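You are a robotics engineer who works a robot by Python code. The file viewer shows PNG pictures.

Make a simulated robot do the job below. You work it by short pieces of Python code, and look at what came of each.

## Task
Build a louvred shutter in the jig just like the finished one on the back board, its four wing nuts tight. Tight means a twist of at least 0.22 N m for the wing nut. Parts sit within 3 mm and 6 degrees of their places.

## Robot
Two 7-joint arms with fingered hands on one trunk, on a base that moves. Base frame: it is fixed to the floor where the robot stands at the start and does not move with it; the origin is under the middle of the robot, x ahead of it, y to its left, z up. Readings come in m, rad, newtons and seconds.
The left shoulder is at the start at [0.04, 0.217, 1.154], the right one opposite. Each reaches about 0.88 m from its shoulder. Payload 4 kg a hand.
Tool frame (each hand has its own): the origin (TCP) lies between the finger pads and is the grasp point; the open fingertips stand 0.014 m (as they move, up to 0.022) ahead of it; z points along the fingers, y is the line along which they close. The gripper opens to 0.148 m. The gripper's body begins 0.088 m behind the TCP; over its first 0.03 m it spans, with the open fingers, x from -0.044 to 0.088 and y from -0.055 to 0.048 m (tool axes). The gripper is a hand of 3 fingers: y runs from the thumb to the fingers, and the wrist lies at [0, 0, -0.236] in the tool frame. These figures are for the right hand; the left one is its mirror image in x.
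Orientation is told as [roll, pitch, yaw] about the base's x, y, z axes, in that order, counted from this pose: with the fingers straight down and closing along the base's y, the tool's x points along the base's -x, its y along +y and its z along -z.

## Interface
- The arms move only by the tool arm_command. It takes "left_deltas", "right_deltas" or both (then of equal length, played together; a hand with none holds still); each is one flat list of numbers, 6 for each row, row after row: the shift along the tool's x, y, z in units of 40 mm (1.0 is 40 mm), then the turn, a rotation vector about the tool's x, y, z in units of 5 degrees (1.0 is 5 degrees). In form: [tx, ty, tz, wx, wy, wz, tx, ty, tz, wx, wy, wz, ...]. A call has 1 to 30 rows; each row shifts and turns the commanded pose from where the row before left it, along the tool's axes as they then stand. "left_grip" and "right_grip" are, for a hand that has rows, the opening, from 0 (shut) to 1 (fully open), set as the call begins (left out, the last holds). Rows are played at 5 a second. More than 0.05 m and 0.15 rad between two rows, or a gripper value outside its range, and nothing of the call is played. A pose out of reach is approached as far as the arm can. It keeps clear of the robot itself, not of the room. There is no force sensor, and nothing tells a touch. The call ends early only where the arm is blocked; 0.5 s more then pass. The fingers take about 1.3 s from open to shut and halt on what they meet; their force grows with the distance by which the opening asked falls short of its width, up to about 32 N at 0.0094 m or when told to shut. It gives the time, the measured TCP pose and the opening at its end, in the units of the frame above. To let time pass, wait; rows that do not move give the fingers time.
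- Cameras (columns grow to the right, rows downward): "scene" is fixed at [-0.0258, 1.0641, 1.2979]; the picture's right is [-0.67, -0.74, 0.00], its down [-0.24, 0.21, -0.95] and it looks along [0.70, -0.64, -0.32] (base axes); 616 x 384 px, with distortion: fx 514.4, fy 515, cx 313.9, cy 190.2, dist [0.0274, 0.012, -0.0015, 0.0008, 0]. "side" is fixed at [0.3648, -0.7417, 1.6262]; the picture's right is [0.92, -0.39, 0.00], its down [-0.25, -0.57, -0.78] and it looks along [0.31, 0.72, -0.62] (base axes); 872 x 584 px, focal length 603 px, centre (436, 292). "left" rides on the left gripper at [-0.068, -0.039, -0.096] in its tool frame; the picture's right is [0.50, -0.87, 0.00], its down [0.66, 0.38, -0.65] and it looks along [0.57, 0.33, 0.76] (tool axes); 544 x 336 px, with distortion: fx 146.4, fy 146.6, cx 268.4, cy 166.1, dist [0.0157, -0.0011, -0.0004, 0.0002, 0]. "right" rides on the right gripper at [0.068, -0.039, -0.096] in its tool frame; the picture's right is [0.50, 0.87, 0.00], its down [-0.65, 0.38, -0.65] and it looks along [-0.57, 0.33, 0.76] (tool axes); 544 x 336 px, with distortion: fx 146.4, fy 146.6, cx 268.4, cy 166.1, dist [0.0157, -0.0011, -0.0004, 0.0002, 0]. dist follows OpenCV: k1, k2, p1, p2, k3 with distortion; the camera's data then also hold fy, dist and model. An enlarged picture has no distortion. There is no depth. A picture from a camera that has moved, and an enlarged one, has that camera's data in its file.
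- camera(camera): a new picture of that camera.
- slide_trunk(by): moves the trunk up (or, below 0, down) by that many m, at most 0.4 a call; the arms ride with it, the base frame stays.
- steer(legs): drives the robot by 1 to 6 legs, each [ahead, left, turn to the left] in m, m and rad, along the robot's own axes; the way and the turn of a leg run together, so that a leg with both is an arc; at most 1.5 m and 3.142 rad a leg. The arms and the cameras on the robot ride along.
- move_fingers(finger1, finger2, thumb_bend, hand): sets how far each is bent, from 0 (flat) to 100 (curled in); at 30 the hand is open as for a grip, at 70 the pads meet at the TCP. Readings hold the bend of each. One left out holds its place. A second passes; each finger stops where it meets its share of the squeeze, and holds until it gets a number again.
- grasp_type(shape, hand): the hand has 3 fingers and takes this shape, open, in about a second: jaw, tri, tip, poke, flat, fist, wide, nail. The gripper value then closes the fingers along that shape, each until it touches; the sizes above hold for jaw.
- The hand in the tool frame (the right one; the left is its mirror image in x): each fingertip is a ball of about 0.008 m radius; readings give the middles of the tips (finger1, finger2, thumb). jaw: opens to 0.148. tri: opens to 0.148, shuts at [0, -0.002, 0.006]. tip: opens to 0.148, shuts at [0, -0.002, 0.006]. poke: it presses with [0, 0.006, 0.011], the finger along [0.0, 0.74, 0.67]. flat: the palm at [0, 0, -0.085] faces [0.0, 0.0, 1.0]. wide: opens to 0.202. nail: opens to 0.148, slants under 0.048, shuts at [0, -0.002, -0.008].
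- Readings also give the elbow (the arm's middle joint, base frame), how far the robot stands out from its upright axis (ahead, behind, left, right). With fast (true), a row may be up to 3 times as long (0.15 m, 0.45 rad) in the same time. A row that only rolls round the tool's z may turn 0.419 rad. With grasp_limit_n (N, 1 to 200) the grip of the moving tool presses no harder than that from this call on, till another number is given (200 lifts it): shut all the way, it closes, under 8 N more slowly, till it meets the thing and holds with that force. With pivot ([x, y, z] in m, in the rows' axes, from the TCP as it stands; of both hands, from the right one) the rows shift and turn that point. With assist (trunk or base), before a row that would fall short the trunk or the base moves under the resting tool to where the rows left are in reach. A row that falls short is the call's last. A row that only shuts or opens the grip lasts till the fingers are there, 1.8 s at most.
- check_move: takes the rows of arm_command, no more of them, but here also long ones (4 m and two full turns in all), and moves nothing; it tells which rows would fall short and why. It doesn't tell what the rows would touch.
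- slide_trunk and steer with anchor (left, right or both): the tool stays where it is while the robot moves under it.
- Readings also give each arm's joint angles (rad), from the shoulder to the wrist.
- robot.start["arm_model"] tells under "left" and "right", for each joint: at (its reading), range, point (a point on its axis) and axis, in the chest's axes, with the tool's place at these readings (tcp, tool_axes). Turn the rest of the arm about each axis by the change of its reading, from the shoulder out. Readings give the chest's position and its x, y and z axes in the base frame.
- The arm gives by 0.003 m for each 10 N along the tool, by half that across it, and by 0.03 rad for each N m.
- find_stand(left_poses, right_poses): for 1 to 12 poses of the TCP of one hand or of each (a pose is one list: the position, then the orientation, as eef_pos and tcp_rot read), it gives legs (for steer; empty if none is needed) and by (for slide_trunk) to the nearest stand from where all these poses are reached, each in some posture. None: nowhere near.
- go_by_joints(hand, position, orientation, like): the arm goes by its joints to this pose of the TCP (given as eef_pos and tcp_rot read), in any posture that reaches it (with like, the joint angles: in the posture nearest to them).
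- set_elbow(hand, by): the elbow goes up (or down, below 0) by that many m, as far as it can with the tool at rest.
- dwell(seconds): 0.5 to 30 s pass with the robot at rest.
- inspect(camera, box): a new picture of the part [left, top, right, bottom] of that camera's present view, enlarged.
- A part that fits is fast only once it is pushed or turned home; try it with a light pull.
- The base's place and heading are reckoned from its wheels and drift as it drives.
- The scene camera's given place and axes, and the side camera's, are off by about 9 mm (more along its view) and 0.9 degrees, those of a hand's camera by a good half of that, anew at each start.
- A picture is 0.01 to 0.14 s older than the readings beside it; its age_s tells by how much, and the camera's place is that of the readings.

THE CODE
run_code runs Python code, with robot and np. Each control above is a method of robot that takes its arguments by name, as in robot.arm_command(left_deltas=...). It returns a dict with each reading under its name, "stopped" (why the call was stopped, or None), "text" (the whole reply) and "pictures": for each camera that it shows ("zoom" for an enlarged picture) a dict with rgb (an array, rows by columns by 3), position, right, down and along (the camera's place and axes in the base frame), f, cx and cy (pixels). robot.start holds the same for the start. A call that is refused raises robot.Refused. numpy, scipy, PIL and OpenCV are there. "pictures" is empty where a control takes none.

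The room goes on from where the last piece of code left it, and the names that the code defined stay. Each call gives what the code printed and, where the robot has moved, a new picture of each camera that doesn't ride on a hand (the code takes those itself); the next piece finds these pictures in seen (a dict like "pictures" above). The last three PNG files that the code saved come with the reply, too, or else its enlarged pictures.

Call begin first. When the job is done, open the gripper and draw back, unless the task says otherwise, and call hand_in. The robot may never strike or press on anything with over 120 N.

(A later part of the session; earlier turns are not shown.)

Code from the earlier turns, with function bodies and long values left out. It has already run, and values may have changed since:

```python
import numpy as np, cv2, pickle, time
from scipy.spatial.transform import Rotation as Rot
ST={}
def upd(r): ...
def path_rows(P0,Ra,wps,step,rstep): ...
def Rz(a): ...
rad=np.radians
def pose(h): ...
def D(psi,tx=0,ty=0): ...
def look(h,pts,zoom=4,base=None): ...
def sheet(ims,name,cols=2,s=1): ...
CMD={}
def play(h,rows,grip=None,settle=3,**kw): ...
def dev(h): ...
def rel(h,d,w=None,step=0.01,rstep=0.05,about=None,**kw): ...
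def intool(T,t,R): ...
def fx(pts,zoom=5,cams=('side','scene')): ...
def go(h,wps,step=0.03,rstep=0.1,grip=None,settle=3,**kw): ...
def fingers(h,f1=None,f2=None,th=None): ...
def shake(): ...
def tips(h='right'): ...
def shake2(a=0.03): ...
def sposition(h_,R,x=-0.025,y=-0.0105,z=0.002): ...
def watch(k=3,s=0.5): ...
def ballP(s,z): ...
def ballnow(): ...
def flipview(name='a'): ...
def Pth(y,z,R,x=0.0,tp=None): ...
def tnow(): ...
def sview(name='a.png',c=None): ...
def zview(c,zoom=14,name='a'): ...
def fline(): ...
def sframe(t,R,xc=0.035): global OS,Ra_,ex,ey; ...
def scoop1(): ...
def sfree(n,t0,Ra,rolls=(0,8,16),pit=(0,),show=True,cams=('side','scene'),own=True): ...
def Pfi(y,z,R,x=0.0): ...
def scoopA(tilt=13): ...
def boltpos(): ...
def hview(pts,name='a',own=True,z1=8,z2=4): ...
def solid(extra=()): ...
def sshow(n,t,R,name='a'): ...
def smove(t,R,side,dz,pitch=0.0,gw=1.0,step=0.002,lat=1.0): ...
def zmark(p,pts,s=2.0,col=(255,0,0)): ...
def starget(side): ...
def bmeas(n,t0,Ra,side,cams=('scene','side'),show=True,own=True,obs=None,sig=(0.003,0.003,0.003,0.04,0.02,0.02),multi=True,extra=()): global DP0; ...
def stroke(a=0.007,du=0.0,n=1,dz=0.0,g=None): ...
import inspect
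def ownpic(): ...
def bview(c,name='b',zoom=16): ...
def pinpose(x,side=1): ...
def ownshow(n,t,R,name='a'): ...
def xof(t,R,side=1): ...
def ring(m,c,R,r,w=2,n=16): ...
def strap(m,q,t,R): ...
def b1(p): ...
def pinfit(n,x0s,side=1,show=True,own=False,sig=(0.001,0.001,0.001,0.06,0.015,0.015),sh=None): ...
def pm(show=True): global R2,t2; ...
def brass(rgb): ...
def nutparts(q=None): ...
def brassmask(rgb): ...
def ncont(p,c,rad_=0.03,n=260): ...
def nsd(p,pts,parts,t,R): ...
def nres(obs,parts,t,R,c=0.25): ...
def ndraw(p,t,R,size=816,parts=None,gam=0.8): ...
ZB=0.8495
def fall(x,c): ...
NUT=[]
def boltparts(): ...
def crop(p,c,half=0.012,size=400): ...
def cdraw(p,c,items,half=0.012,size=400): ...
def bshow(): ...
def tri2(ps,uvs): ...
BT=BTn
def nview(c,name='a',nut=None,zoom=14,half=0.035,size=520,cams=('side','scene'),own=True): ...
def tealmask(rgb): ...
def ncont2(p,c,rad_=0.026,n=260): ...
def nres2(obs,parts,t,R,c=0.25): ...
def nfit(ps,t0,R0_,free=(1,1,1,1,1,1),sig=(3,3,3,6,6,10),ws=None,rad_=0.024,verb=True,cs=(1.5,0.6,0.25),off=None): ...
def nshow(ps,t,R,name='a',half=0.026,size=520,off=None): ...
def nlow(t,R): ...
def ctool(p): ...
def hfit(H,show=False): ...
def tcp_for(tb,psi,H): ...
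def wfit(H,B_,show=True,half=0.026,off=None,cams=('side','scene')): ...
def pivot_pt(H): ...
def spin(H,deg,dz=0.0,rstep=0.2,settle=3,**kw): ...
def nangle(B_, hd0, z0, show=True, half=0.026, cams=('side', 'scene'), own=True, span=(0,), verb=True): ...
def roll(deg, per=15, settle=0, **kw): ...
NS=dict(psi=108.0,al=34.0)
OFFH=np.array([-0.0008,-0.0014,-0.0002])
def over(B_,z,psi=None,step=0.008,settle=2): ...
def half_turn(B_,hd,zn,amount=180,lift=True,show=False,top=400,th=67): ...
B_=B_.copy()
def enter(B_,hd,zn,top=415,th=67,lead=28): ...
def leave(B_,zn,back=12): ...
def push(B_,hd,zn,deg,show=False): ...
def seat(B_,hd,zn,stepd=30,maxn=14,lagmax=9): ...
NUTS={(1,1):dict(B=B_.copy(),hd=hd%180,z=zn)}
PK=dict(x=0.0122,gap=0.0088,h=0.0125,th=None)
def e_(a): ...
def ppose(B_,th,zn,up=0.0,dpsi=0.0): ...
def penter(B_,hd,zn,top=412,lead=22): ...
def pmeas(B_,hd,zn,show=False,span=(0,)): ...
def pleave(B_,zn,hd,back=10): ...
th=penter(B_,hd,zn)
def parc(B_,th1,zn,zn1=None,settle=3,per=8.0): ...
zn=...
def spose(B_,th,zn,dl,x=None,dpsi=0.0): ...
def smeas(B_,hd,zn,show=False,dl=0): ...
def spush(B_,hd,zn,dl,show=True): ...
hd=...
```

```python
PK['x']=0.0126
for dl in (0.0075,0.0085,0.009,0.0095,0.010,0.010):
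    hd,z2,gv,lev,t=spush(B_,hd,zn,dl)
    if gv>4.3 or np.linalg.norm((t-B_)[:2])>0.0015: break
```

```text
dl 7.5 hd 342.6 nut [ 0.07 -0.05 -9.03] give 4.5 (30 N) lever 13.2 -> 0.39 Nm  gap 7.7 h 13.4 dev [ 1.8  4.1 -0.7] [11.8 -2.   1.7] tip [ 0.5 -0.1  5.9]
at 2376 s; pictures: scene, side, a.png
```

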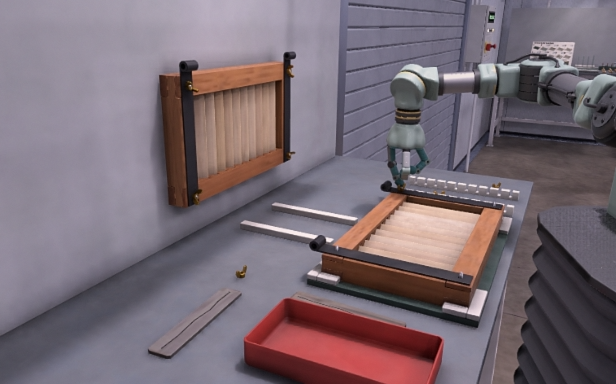

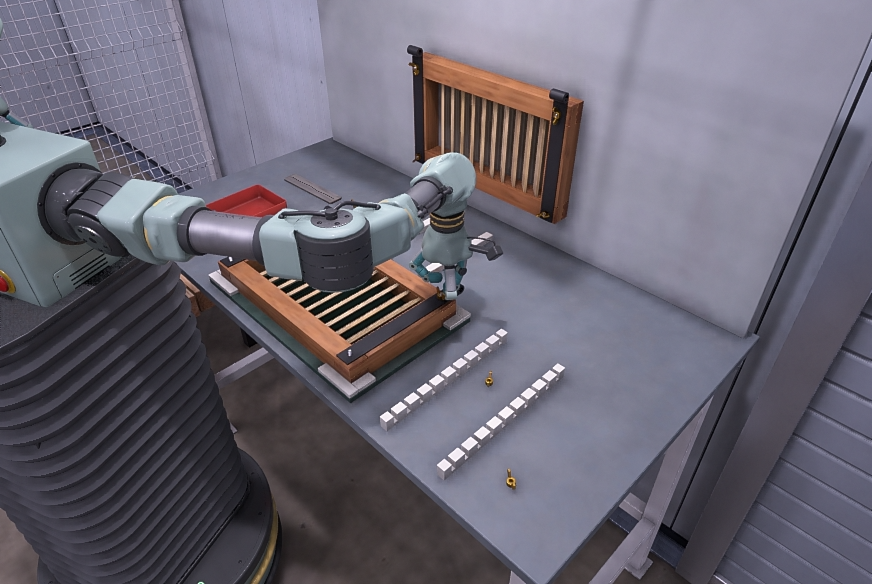

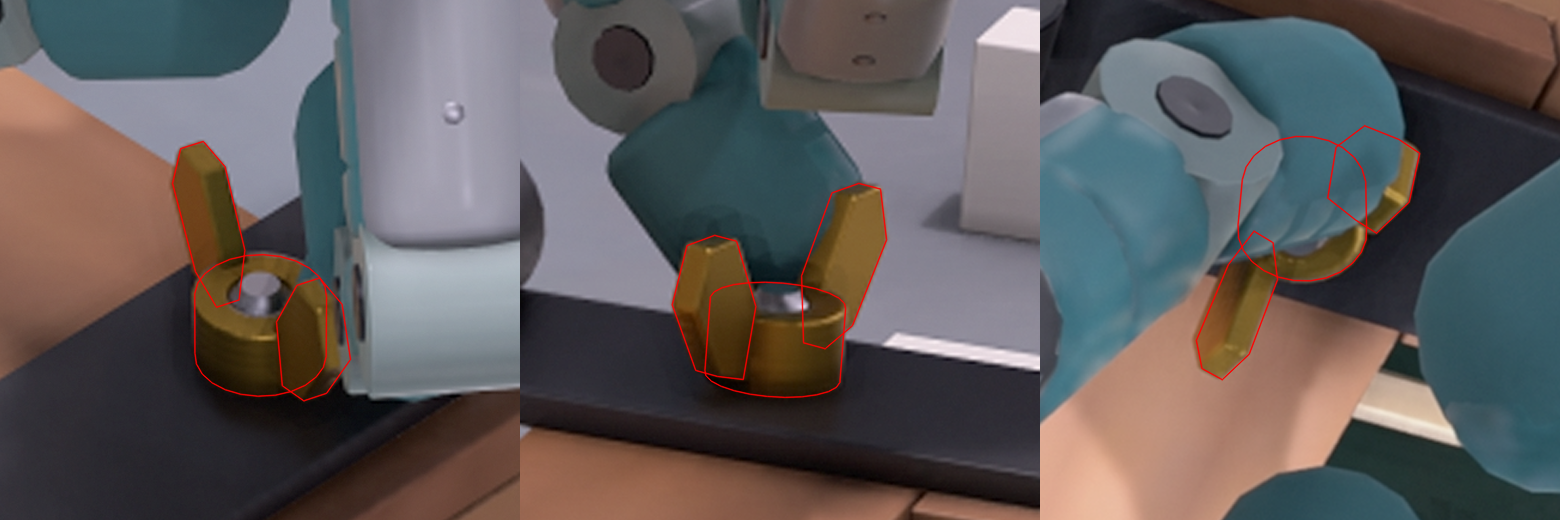

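```python
def nangle(B_,hd0,z0,show=True,half=0.026,cams=('side','scene'),own=True,span=(0,),verb=True):
    c=B_+[0,0,z0+0.007]
    ps=[s[0] for s in fx([c],16,cams)]
    if own: ps+=look('right',[c+OFFH],zoom=5)
    res=[nfit(ps,B_+[0,0,z0],Rz(rad(hd0+d)),free=(1,1,1,0,0,1),sig=(0.7,0.7,1.5,1,1,25),off=OFFH.copy() if own else None,rad_=0.019,verb=False)+(NOFF.copy(),) for d in span]
    res.sort(key=lambda r:r[2]); t,R,c_,o=res[0]
    hd=np.degrees(np.arctan2(R[1,0],R[0,0])); hd=hd0+(hd-hd0+90)%180-90
    if verb: print('  nut-bolt',np.round((t-B_)*1000,2),'hd %.1f'%hd,'off',np.round(o*1000,1),'cost',round(c_,1),'dev',*dev('right'))
    if show: sheet([cdraw(p,B_+[0,0,0.003]+(o if p['cam']=='right' else 0),[(nutparts(),t+(o if p['cam']=='right' else 0),R,(255,0,0))],half,520) for p in ps],'a',cols=3)
    globals()['NOFF']=o; globals()['LASTN']=ps
    return hd,t[2]-B_[2],t
def smeas(B_,hd,zn,show=False,dl=0):
    hd2,z2,t=nangle(B_,hd,zn,show=show,verb=False)
    n=e_(hd2+90); d,w=dev('right'); P,R=ctool(LASTN[-1]); P=P-NOFF
    dv=(P-(CMD['right'][0]-OFFH))*1000
    ball=P+R@[0,0,0.006]; lev=(ball-t)@e_(hd2); gp=(ball-t)@n; gv=0.5*(d@n+dv@n)
    print('  dl %.1f hd %.1f'%(dl*1000,hd2),'nut',np.round((t-B_)*1000,2),'give read %.1f seen %.1f (%.0f N) lever %.1f -> %.2f Nm  gap %.1f h %.1f'%(d@n,dv@n,gv/0.15,lev*1000,gv/0.15*lev,gp*1000,(ball-t)[2]*1000),'dv',np.round(dv,1),w,'tip',np.round(tips()[2]*1000,1))
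    return hd2,z2,gv,lev,t
_=smeas(B_,hd,zn,dl=0.0075)
for dl in (0.0075,0.0075):
    hd,z2,gv,lev,t=spush(B_,hd,zn,dl)
    if gv>5.2 or np.linalg.norm((t-B_)[:2])>0.0015: break
```

```text
dl 7.5 hd 342.5 nut [ 0.08 -0.06 -9.03] give read 4.5 seen 5.1 (32 N) lever 11.7 -> 0.37 Nm  gap 8.2 h 12.6 dv [ 1.   5.  -1.4] [11.8 -2.   1.7] tip [ 0.5 -0.1  5.9]
  dl 7.5 hd 338.0 nut [ 0.13 -0.05 -9.  ] give read 4.6 seen 5.8 (34 N) lever 11.8 -> 0.41 Nm  gap 8.1 h 11.7 dv [ 1.7  5.5 -2.2] [ 8.9 -1.7 -0.7] tip [ 0.5 -0.1  5.9]
  dl 7.5 hd 334.7 nut [ 0.36  0.01 -9.04] give read 4.9 seen 5.9 (36 N) lever 11.8 -> 0.42 Nm  gap 7.8 h 11.5 dv [ 2.2  5.5 -2.4] [ 8.1 -6.5  1.7] tip [ 0.5 -0.1  5.9]
at 2379 s; pictures: scene, side, a.png
```

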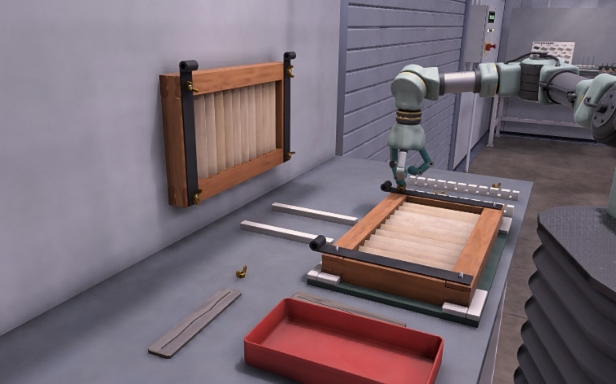

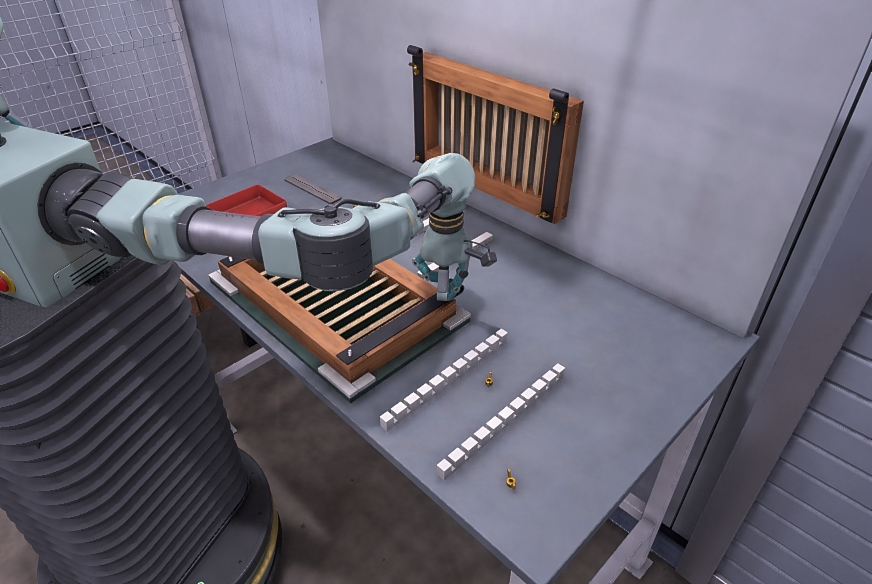

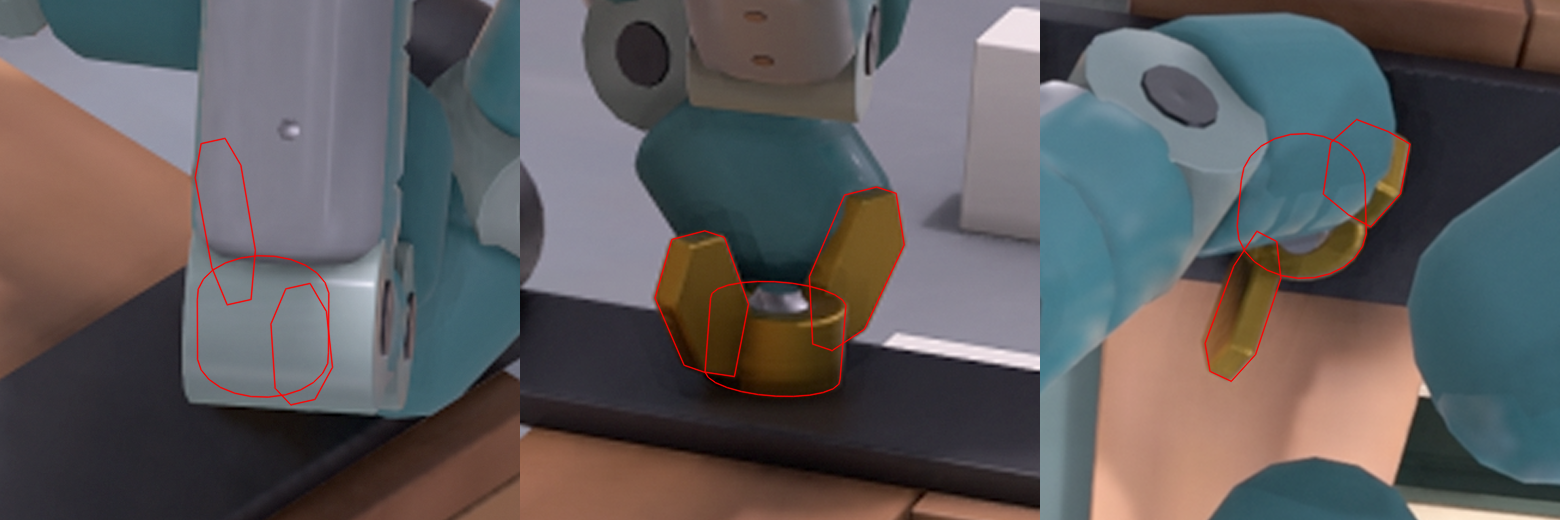

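```python
hd_t=hd
_=spush(B_,hd,zn,0.002,show=False)
_=spush(B_,hd,zn,-0.004,show=False)
rel('right',[0,0,0.05],step=0.008,settle=2)
hd,zn,tn=nangle(B_,hd,zn,show=True,half=0.04)
NUTS[(1,1)]=dict(B=np.r_[tn[:2],B_[2]],hd=hd,z=zn,tight=0.41)
```

```text
dl 2.0 hd 334.7 nut [ 0.26  0.05 -9.05] give read 1.8 seen 3.2 (17 N) lever 12.0 -> 0.20 Nm  gap 9.9 h 11.0 dv [ 1.  3. -3.] [ 4.6 -6.6  2.8] tip [-0.3  1.7  4. ]
  dl -4.0 hd 335.0 nut [ 0.12  0.06 -8.99] give read -0.1 seen 1.5 (5 N) lever 11.4 -> 0.05 Nm  gap 14.1 h 11.1 dv [-0.5  1.8 -2.8] [ 1.9 -5.3 -1.2] tip [-0.3  1.3  5.6]
  nut-bolt [ 0.1   0.04 -9.03] hd 334.9 off [ 0.1 -2.5 -0.1] cost 99.8 dev [-0.3  0.4 -0.7] [ 1.9 -5.3 -3.2]
at 2385 s; pictures: scene, side, a.png
```

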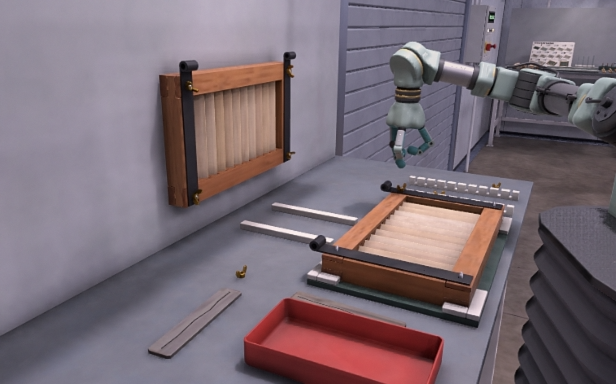

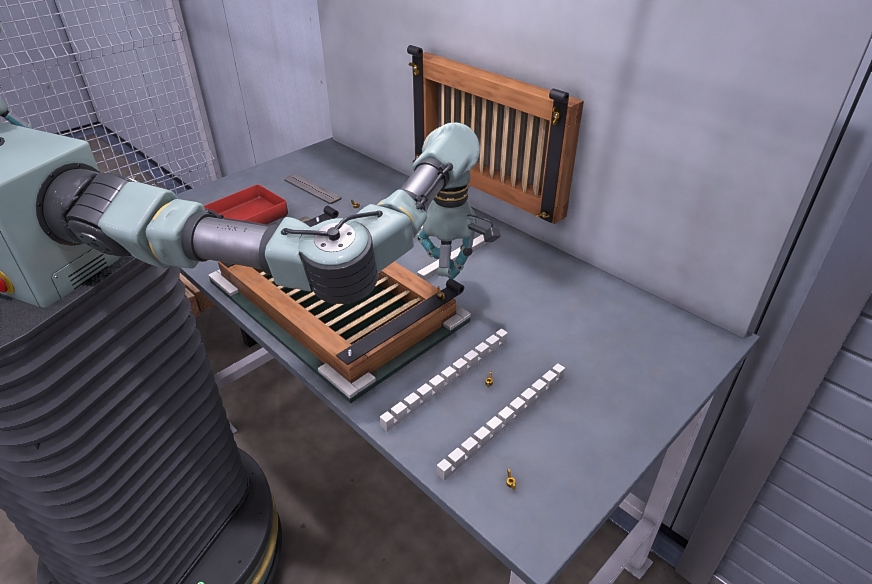

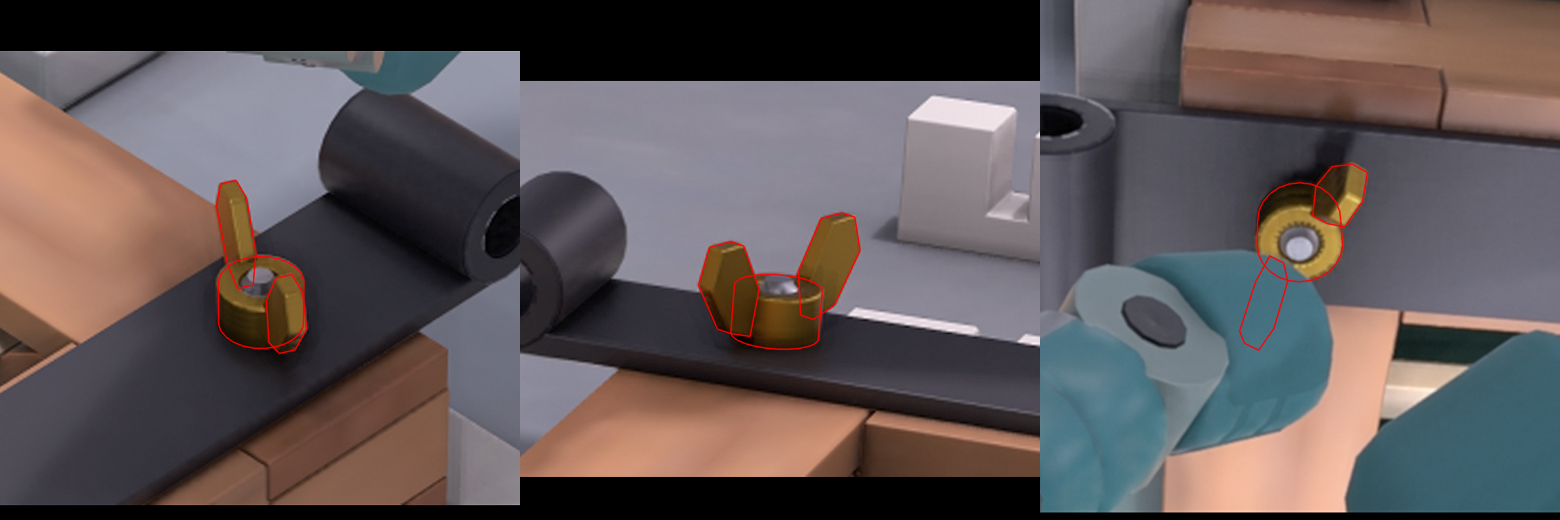

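```python
def setpsi(psi,per=20):
    if abs(psi-NS['psi'])>0.01: roll(NS['psi']-psi,per=per)
def nloc(i):
    c,a=NUT[i]; ps=[s[0] for s in fx([c+[0,0,0.008]],16,('side','scene'))]
    t,R,_=nfit(ps,c,Rz(a),free=(1,1,0,0,0,1),rad_=0.02); NUT[i]=(t,np.arctan2(R[1,0],R[0,0])); return NUT[i]
def napproach(i,psi):
    c,a=NUT[i]; assert abs((psi-np.degrees(a)+90)%180-90)<3
    Rg=D(psi); Pg=np.r_[c[:2],ZB+0.0178]+Rg@[0,0.0065,0]+OFFH
    P,R=CMD['right']
    _=go('right',[(np.r_[P[:2],max(P[2],0.975)],R)],step=0.015,settle=0)
    upd(robot.grasp_type(shape='tri',hand='right'))
    _=go('right',[(np.r_[Pg[:2],0.975],R)],step=0.025,settle=0)
    setpsi(psi)
    _=fingers('right',64,64,54)
    _=go('right',[(Pg+[0,0,0.02],Rg)],step=0.012,settle=4)
    ps=nview(c+[0,0,0.012],nut=(c,Rz(a)),half=0.045,zoom=10)
    t_,R_,_=nfit(ps[2:],c,Rz(a),free=(1,1,0,0,0,1),rad_=0.02)
    H=intool(ctool(ps[2]),t_,R_); print('nut in hand',np.round(H[0]*1000,1),np.round(tips()*1000,1).tolist(),ST['right_joint angles'])
    return Pg,H
nloc(0)
Pg,H=napproach(0,np.degrees(NUT[0][1])%180+180)
```

```text
nut [0.3746 0.6519 0.8492] axis [0. 0.] hd 122.3 off [0. 0. 0.] cost 60.0 [('side', 326, 0.79, 0.0), ('scene', 459, 0.62, 0.0)]
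fingers [64.0, 63.0, 54.0] [[16.8, 9.9, 6.4], [-18.1, 9.7, 7.3], [-0.2, -38.4, 6.0]]
  nut [0.3744 0.6501 0.8492] axis [0. 0.] hd 121.4 off [0. 0. 0.] cost 11.1 [('right', 308, 0.9, 0.0)]
nut in hand [-0.9 -4.1 34.3] [[15.6, 8.7, 5.5], [-16.1, 10.5, 6.5], [0.2, -37.5, 5.5]] [0.56, 1.775, -1.075, 1.166, -1.592, 1.407, -1.216]
at 2394 s; pictures: scene, side, a.png
```

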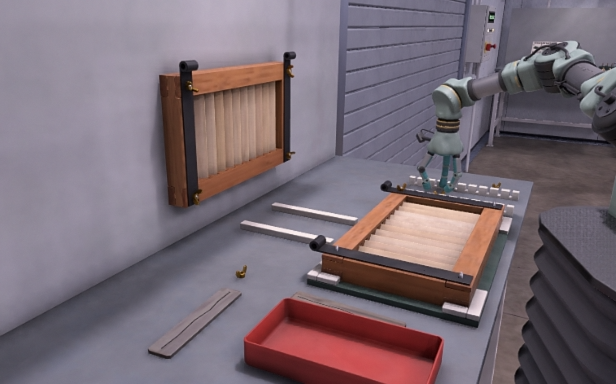

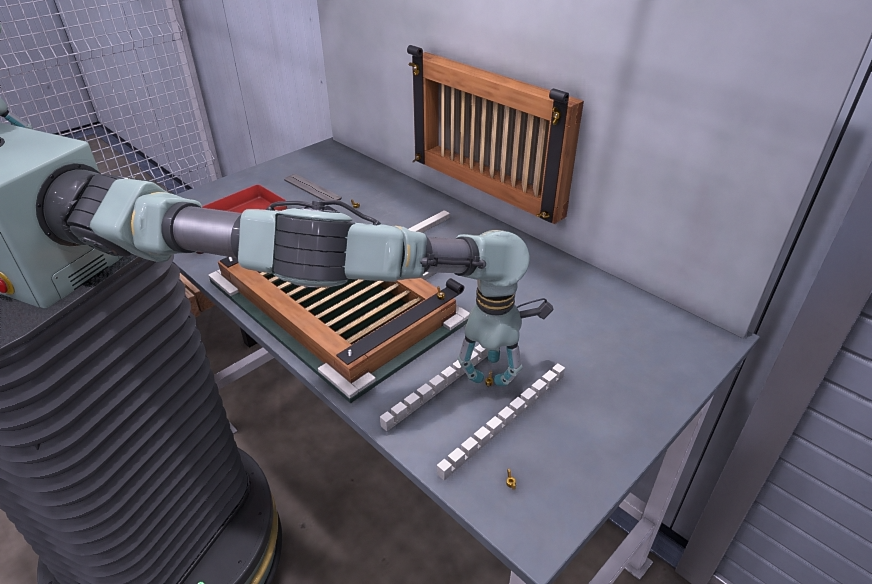

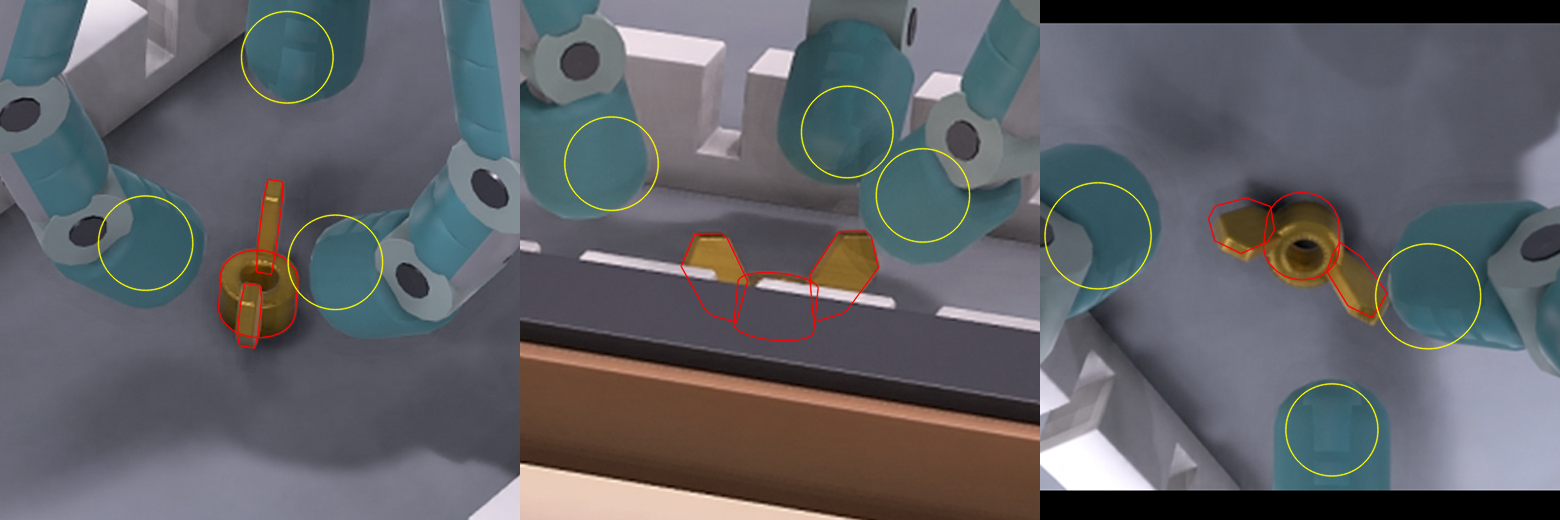

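```python
def nrel(i,show=False):
    c,a=NUT[i]; ps=look('right',[c+OFFH+[0,0,0.008]],zoom=5)
    t_,R_,cst=nfit(ps,c+OFFH,Rz(a),free=(1,1,1,0,0,1),sig=(3,3,1.0,1,1,5),rad_=0.02,verb=False)
    H=intool(ctool(ps[0]),t_,R_); print('  nut in hand',np.round(H[0]*1000,1),'dz',round((t_-c-OFFH)[2]*1000,1),'cost',round(cst,1),'reads z',round((pose('right')[0][2]-ZB)*1000,1),np.round(tips()*1000,1).tolist())
    return H
def npick(i):
    tgt=np.array([0,-0.0059,0.0186]); R=CMD['right'][1]
    H=nrel(i); d=R@(H[0]-tgt); rel('right',[d[0]*0.8,d[1]*0.8,d[2]+0.003],step=0.004,settle=4,grasp_limit_n=6)
    H=nrel(i); d=R@(H[0]-tgt); rel('right',[d[0]*0.7,d[1]*0.7,d[2]],step=0.002,settle=4)
    H=nrel(i)
    _=fingers('right',67.5,67.5,None); _=fingers('right',71.5,71.5,None)
    rel('right',[0,0,0.012],step=0.004,settle=4)
    return hfit(H,show=True)
Hn=npick(0)
```

```text
nut in hand [-1.4 -3.9 35.1] dz -0.7 cost 7.2 reads z 35.1 [[15.6, 8.7, 5.5], [-16.1, 10.5, 6.5], [0.2, -37.5, 5.5]]
  nut in hand [ 0.4 -5.5 21.2] dz -0.8 cost 7.4 reads z 22.1 [[15.6, 8.7, 5.5], [-16.1, 10.5, 6.5], [0.2, -37.5, 5.5]]
  nut in hand [-0.4 -5.8 19.1] dz -0.2 cost 6.8 reads z 20.4 [[15.6, 8.7, 5.5], [-16.1, 10.5, 6.5], [0.2, -37.5, 5.5]]
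fingers [66.0, 67.0, 54.0] [[13.0, 6.6, 5.6], [-13.8, 7.6, 5.8], [0.2, -37.5, 5.5]]
fingers [69.0, 70.0, 54.0] [[9.7, 4.3, 5.5], [-7.8, 4.7, 6.4], [0.2, -37.5, 5.5]]
  in hand [-0.4 -5.9 20.1] tilt x,y [ 6.7 -1.7] yaw 92.7 cost 8.7 [[8.2, 4.7, 6.5], [-6.9, 3.6, 5.9], [0.2, -37.5, 5.5]]
at 2401 s; pictures: scene, side, a.png
```

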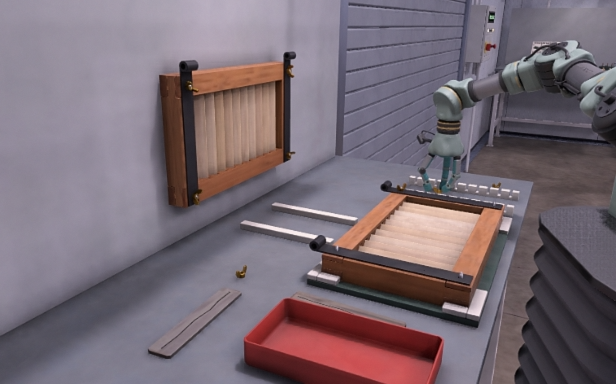

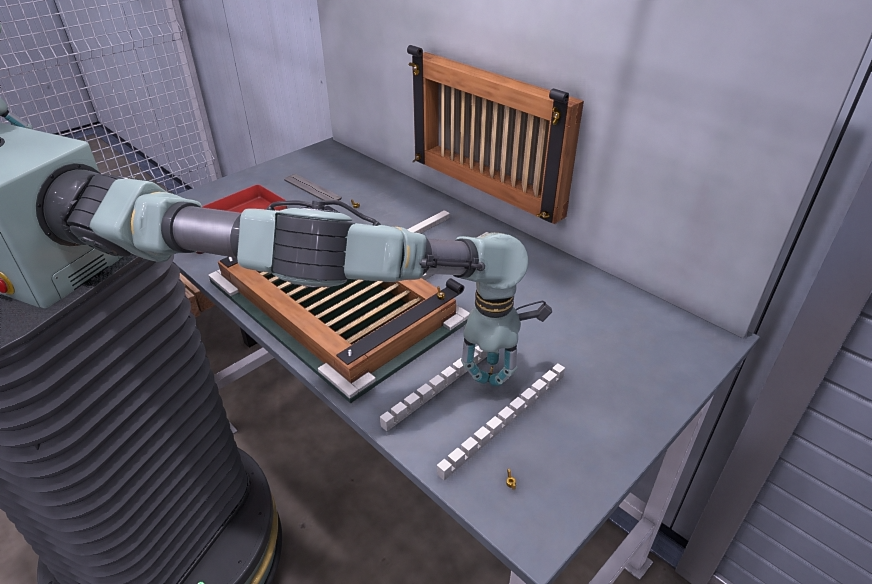

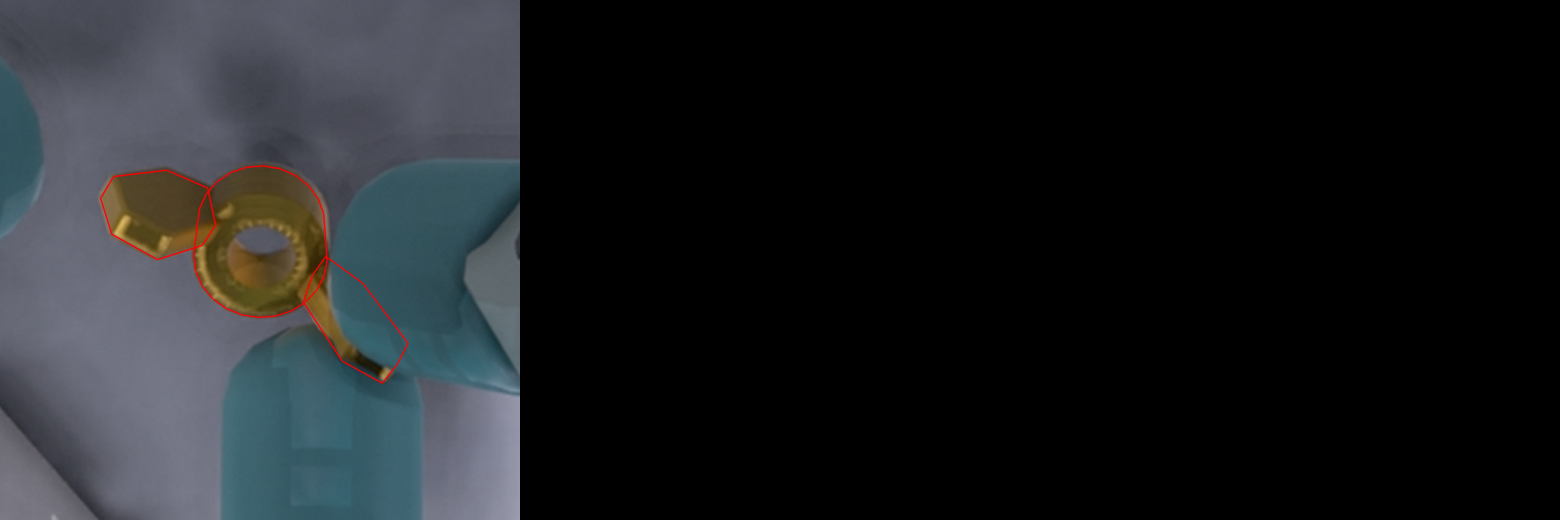

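```python
upd(robot.dwell(seconds=1.5)); Hn=hfit(Hn)
def ncarry(B_,H,psi,h=0.007):
    P,R=CMD['right']; Pt,Rt=tcp_for(B_+[0,0,h]+OFFH,psi,H)
    _=go('right',[(np.r_[P[:2],0.968],R)],step=0.009,settle=0)
    H=hfit(H)
    _=go('right',[(np.r_[Pt[:2],0.968],R)],step=0.012,settle=0)
    setpsi(psi,per=8)
    _=go('right',[(Pt,Rt)],step=0.006,rstep=0.05,settle=4)
    print(ST['right_joint angles'],ST["right joints allow a turn about the tool's z of"])
    return hfit(H)
B_=BT[(1,0)].copy()
Hn=ncarry(B_,Hn,370)
tn,Rn,Hn=wfit(Hn,B_)
```

```text
in hand [-0.5 -5.8 20.4] tilt x,y [ 6.7 -2. ] yaw 92.6 cost 7.8 [[8.2, 4.7, 6.5], [-6.9, 3.6, 5.9], [0.2, -37.5, 5.5]]
  in hand [-0.6 -5.8 20.6] tilt x,y [ 7.  -1.9] yaw 92.6 cost 9.6 [[8.2, 4.7, 6.5], [-6.9, 3.6, 5.9], [0.2, -37.5, 5.5]]
[0.777, 2.248, -1.26, 2.264, -1.731, 1.189, -1.642] [5.411, -1.396]
  in hand [ 0.  -5.8 19.8] tilt x,y [ 5.9 -3. ] yaw 94.8 cost 11.1 [[8.2, 4.7, 6.5], [-6.9, 3.8, 4.5], [0.2, -37.5, 5.5]]
  nut-bolt [-0.78  2.67  3.22] tilt [-3.2  5.6] hd 4.9 in hand [ 0.4 -6.  19.1] off [-0.8 -1.4 -0.1] cost 10.2 dev [-0.1 -1.4 -3.5]
at 2414 s; pictures: scene, side, a.png
```

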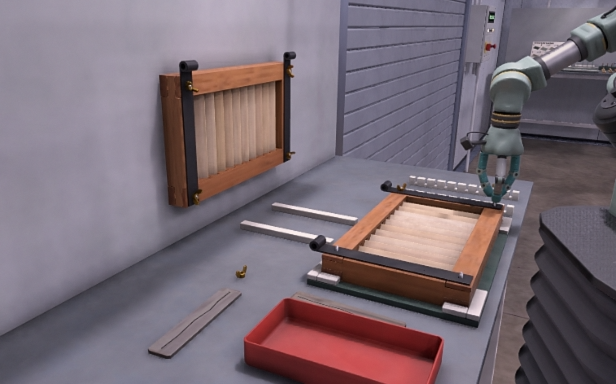

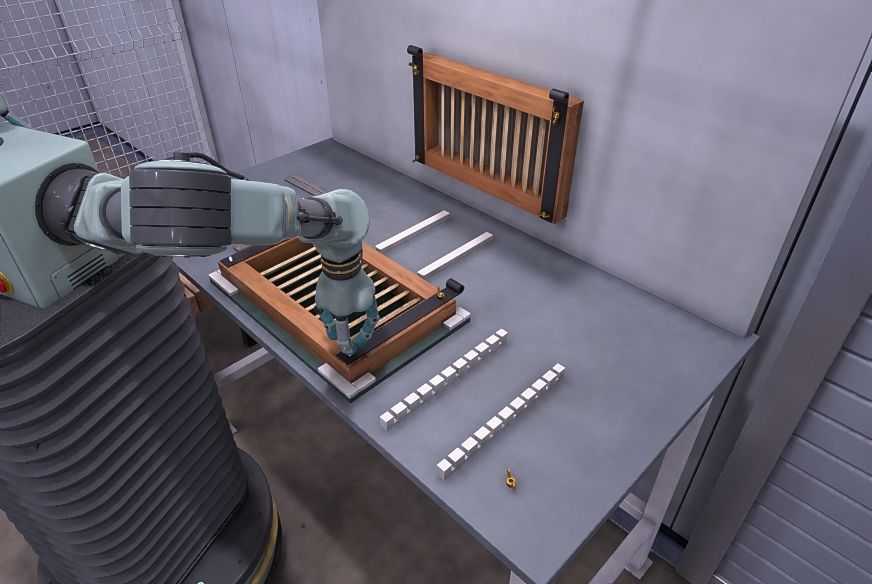

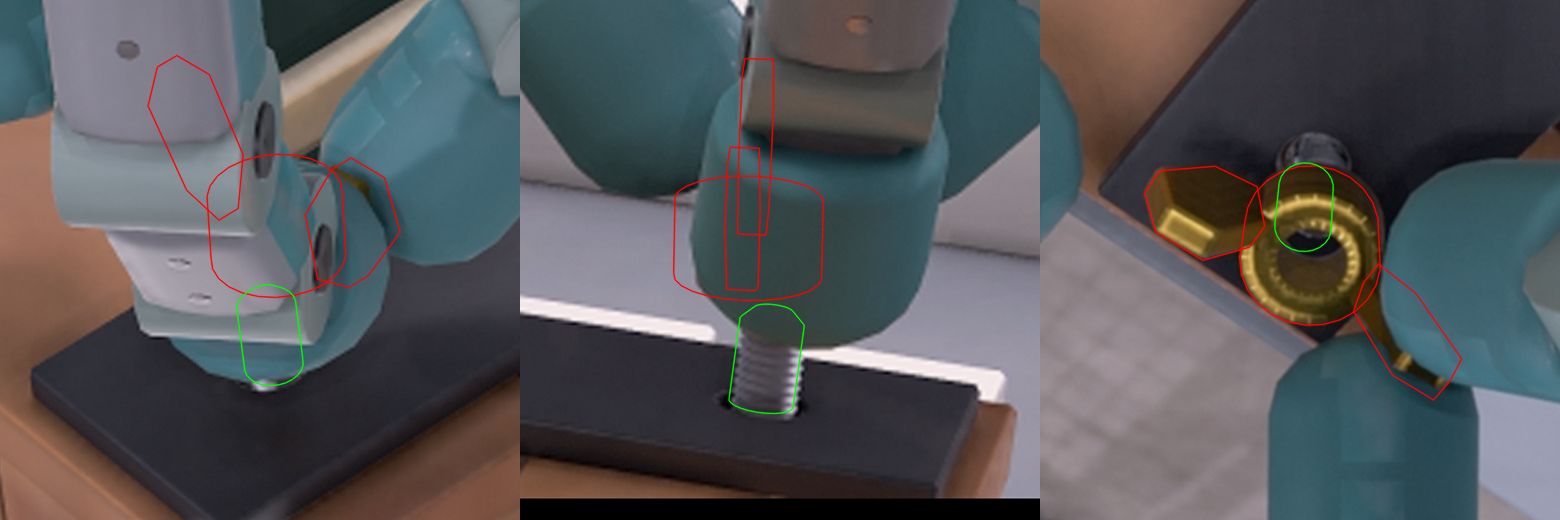

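```python
rel('right',[0,0,0.003],step=0.003,settle=0)
_=spin(Hn,55,rstep=0.12,settle=4); NS['psi']+=55
print(ST['right_joint angles'])
tn,Rn,Hn=wfit(Hn,B_)
```

```text
[0.702, 2.257, -1.211, 2.26, -1.684, 1.147, -2.597]
  nut-bolt [ 0.82 -0.23  6.39] tilt [-7.2 -0.7] hd 61.2 in hand [-0.6 -5.5 21.1] off [-1.8 -1.7 -1. ] cost 68.8 dev [ 0.  -0.6 -3.1]
at 2417 s; pictures: scene, side, a.png
```

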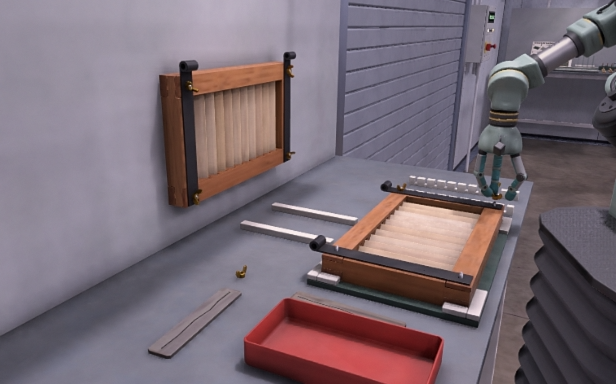

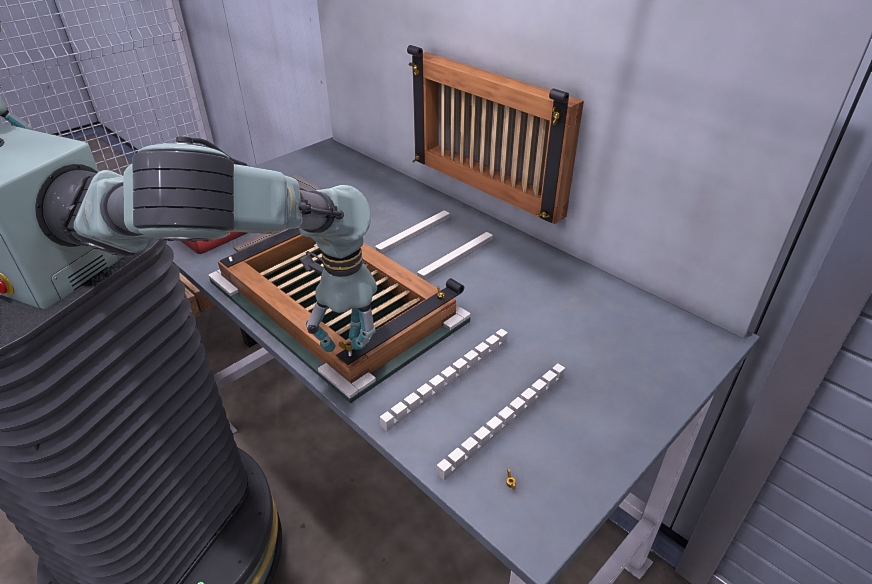

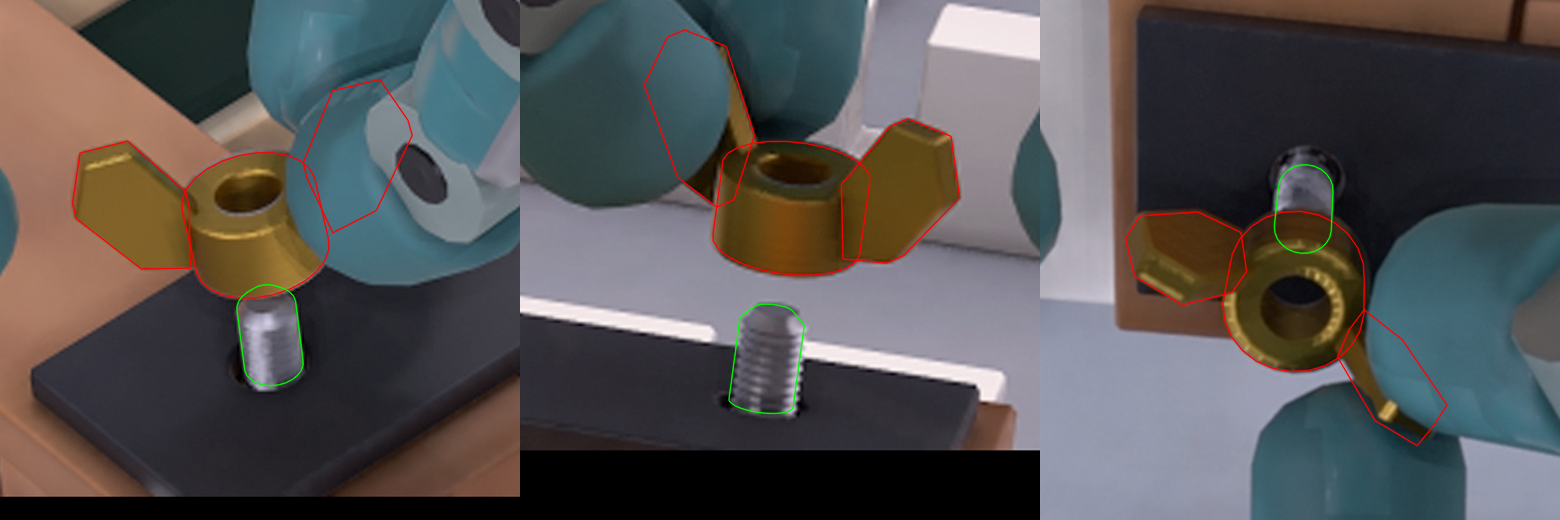

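```python
B_[1]-=0.0003
def ninsert(B_,tn,Rn,Hn,nmax=14):
    ax=np.cross(Rn[:,2],[0,0,1])
    if np.linalg.norm(ax)>rad(2.5):
        rel('right',[0,0,0],w=ax,about=tn+NOFF,step=0.002,rstep=0.04,settle=4)
        tn,Rn,Hn=wfit(Hn,B_,show=False)
    stall=0
    for i in range(nmax):
        e=tn-B_; lat=np.linalg.norm(e[:2]); z0=tn[2]
        if e[2]>0.003: dz=-(e[2]-0.0018)
        elif e[2]<-0.0015 or lat<0.0008 or e[2]>0.0012: dz=-0.001
        else: dz=0
        g=0.6*(lat>0.0004)*(e[2]>-0.0015)
        rel('right',[-g*e[0],-g*e[1],dz],step=0.0015,settle=3)
        tn,Rn,Hn=wfit(Hn,B_,show=True)
        if dz<0 and z0-tn[2]<0.00025:
            stall+=1
            if tn[2]-B_[2]<-0.0036 or stall>1: break
        else: stall=0
    return tn,Rn,Hn
tn,Rn,Hn=ninsert(B_,tn,Rn,Hn)
```

```text
nut-bolt [0.89 0.68 6.08] tilt [-0.8 -0.4] hd 60.9 in hand [ 0.1 -5.7 19.6] off [-0.9 -1.3 -0.3] cost 42.1 dev [-1.4 -0.8 -2.9]
  nut-bolt [ 1.04 -0.35  2.01] tilt [-0.5 -0.6] hd 60.4 in hand [ 0.4 -5.7 19.2] off [-1.2 -0.8 -0.2] cost 63.5 dev [ 1.  -0.7 -3. ]
  nut-bolt [0.21 0.13 0.92] tilt [-0.6 -0.4] hd 60.6 in hand [ 0.2 -5.7 19.4] off [-1.9 -1.5  0.3] cost 68.9 dev [ 0.2 -1.6 -3.5]
  nut-bolt [ 0.63  0.19 -0.13] tilt [-0.2 -0.6] hd 60.4 in hand [ 0.2 -5.7 19.5] off [-1.8 -0.5  0.2] cost 63.0 dev [ 1.4 -0.9 -3.3]
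  nut-bolt [-0.01 -0.18 -0.2 ] tilt [-0.8 -0.4] hd 60.6 in hand [ 0.5 -5.8 19. ] off [-1.7 -1.1 -0.2] cost 43.6 dev [-0.1 -0.6 -2.4]
  nut-bolt [ 0.22 -0.13 -1.3 ] tilt [-0.5 -0.5] hd 60.4 in hand [ 0.4 -5.7 19.2] off [-1.2 -1.6  0.8] cost 46.5 dev [-0.2 -1.7 -2.9]
  nut-bolt [ 0.36 -0.06 -2.5 ] tilt [-0.2 -0.6] hd 60.2 in hand [ 0.2 -5.7 19.5] off [-1.9 -1.6  0.8] cost 67.0 dev [ 2.3 -1.2 -1.5]
  nut-bolt [ 0.13 -0.05 -4.03] tilt [ 0.9 -0.3] hd 60.3 in hand [-0.  -5.3 20. ] off [-1.2 -2.1  0.5] cost 62.3 dev [-0.2 -1.4 -3.6]
  nut-bolt [ 0.12 -0.04 -4.02] tilt [ 0.9 -0.2] hd 60.4 in hand [ 0.3 -5.5 19.3] off [-1.6 -1.   0.1] cost 63.0 dev [ 1.5 -0.9 -1.9]
at 2426 s; pictures: scene, side, a.png
```

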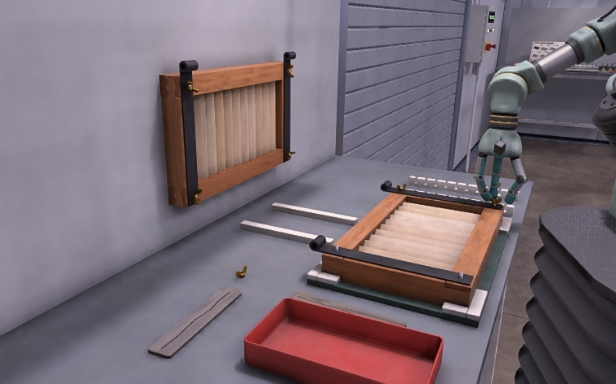

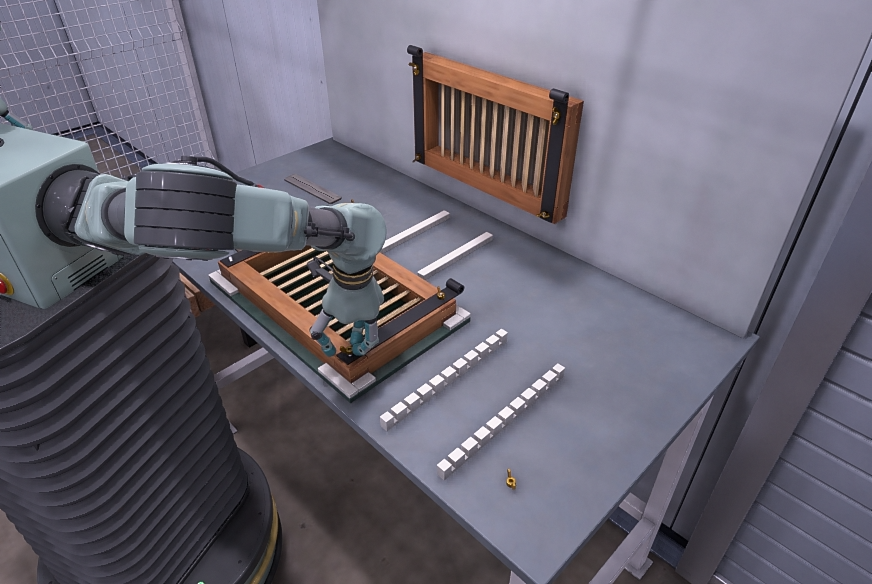

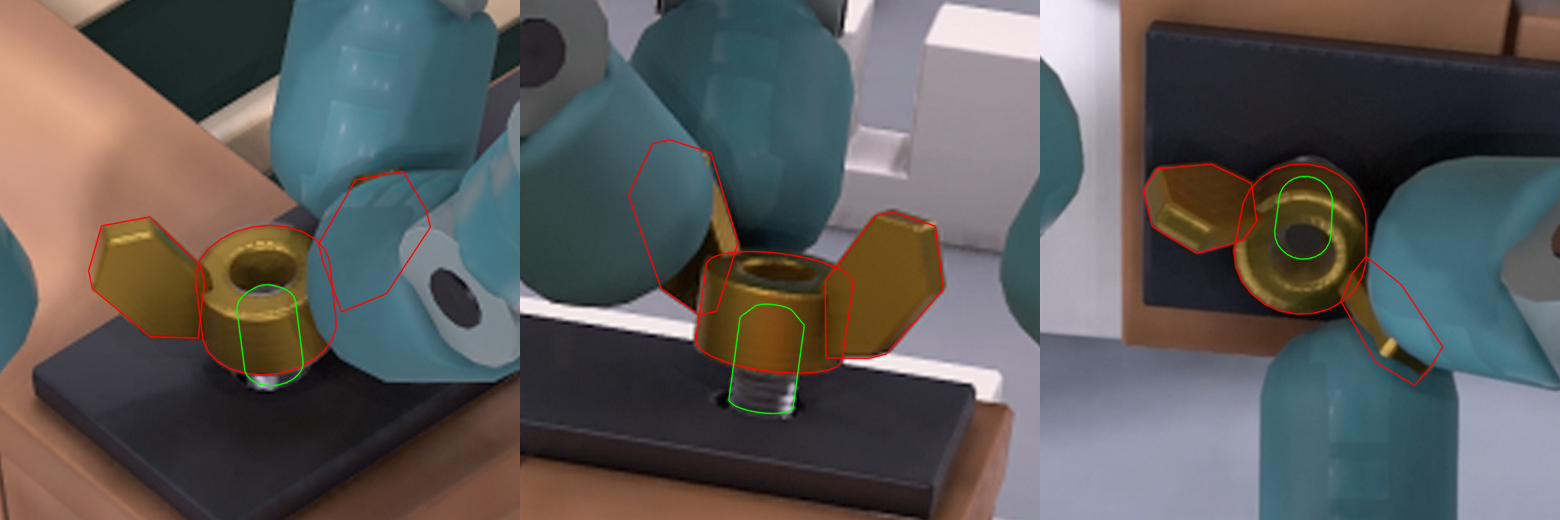

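```python
P,R=CMD['right']; 
Hp=intool((P,R),tn+NOFF-np.array([0.0006,-0.0011,-0.0028]),Rn); print(np.round(Hp[0]*1000,1))
c_=P+R@[0,0.0045,0.006]
w=Rot.from_matrix(D(NS['psi'])@R.T).as_rotvec(); print(np.degrees(w))
piv=P+R@Hp[0]
rel('right',[0,0,0],w=w,about=c_,step=0.002,rstep=0.04,settle=2)
P,R=CMD['right']; Hp=intool((P,R),piv,Rn); print(np.round(Hp[0]*1000,1))
_=spin(Hp,-285,dz=-0.0005,rstep=0.135); NS['psi']-=285
hd,zn,tn=nangle(B_,60-275,-0.0048)
print(np.round(tips()*1000,1).tolist(),ST['right_joint angles'])
```

```text
[ 0.6 -5.5 20. ]
[ 0.668  -7.1632 -0.    ]
[ 2.1 -6.3 19.2]
  nut-bolt [-0.03 -0.01 -4.68] hd -213.1 off [-0.9 -1.4 -0.1] cost 10.7 dev [ 0.5 -1.7 -2.8] [-2.8 -0.2 -4.1]
[[11.2, 5.0, 6.9], [-4.5, 5.0, 3.9], [0.2, -37.5, 5.5]] [1.222, 2.145, -1.419, 2.278, -1.993, 1.6, 2.316]
at 2436 s; pictures: scene, side, a.png
```

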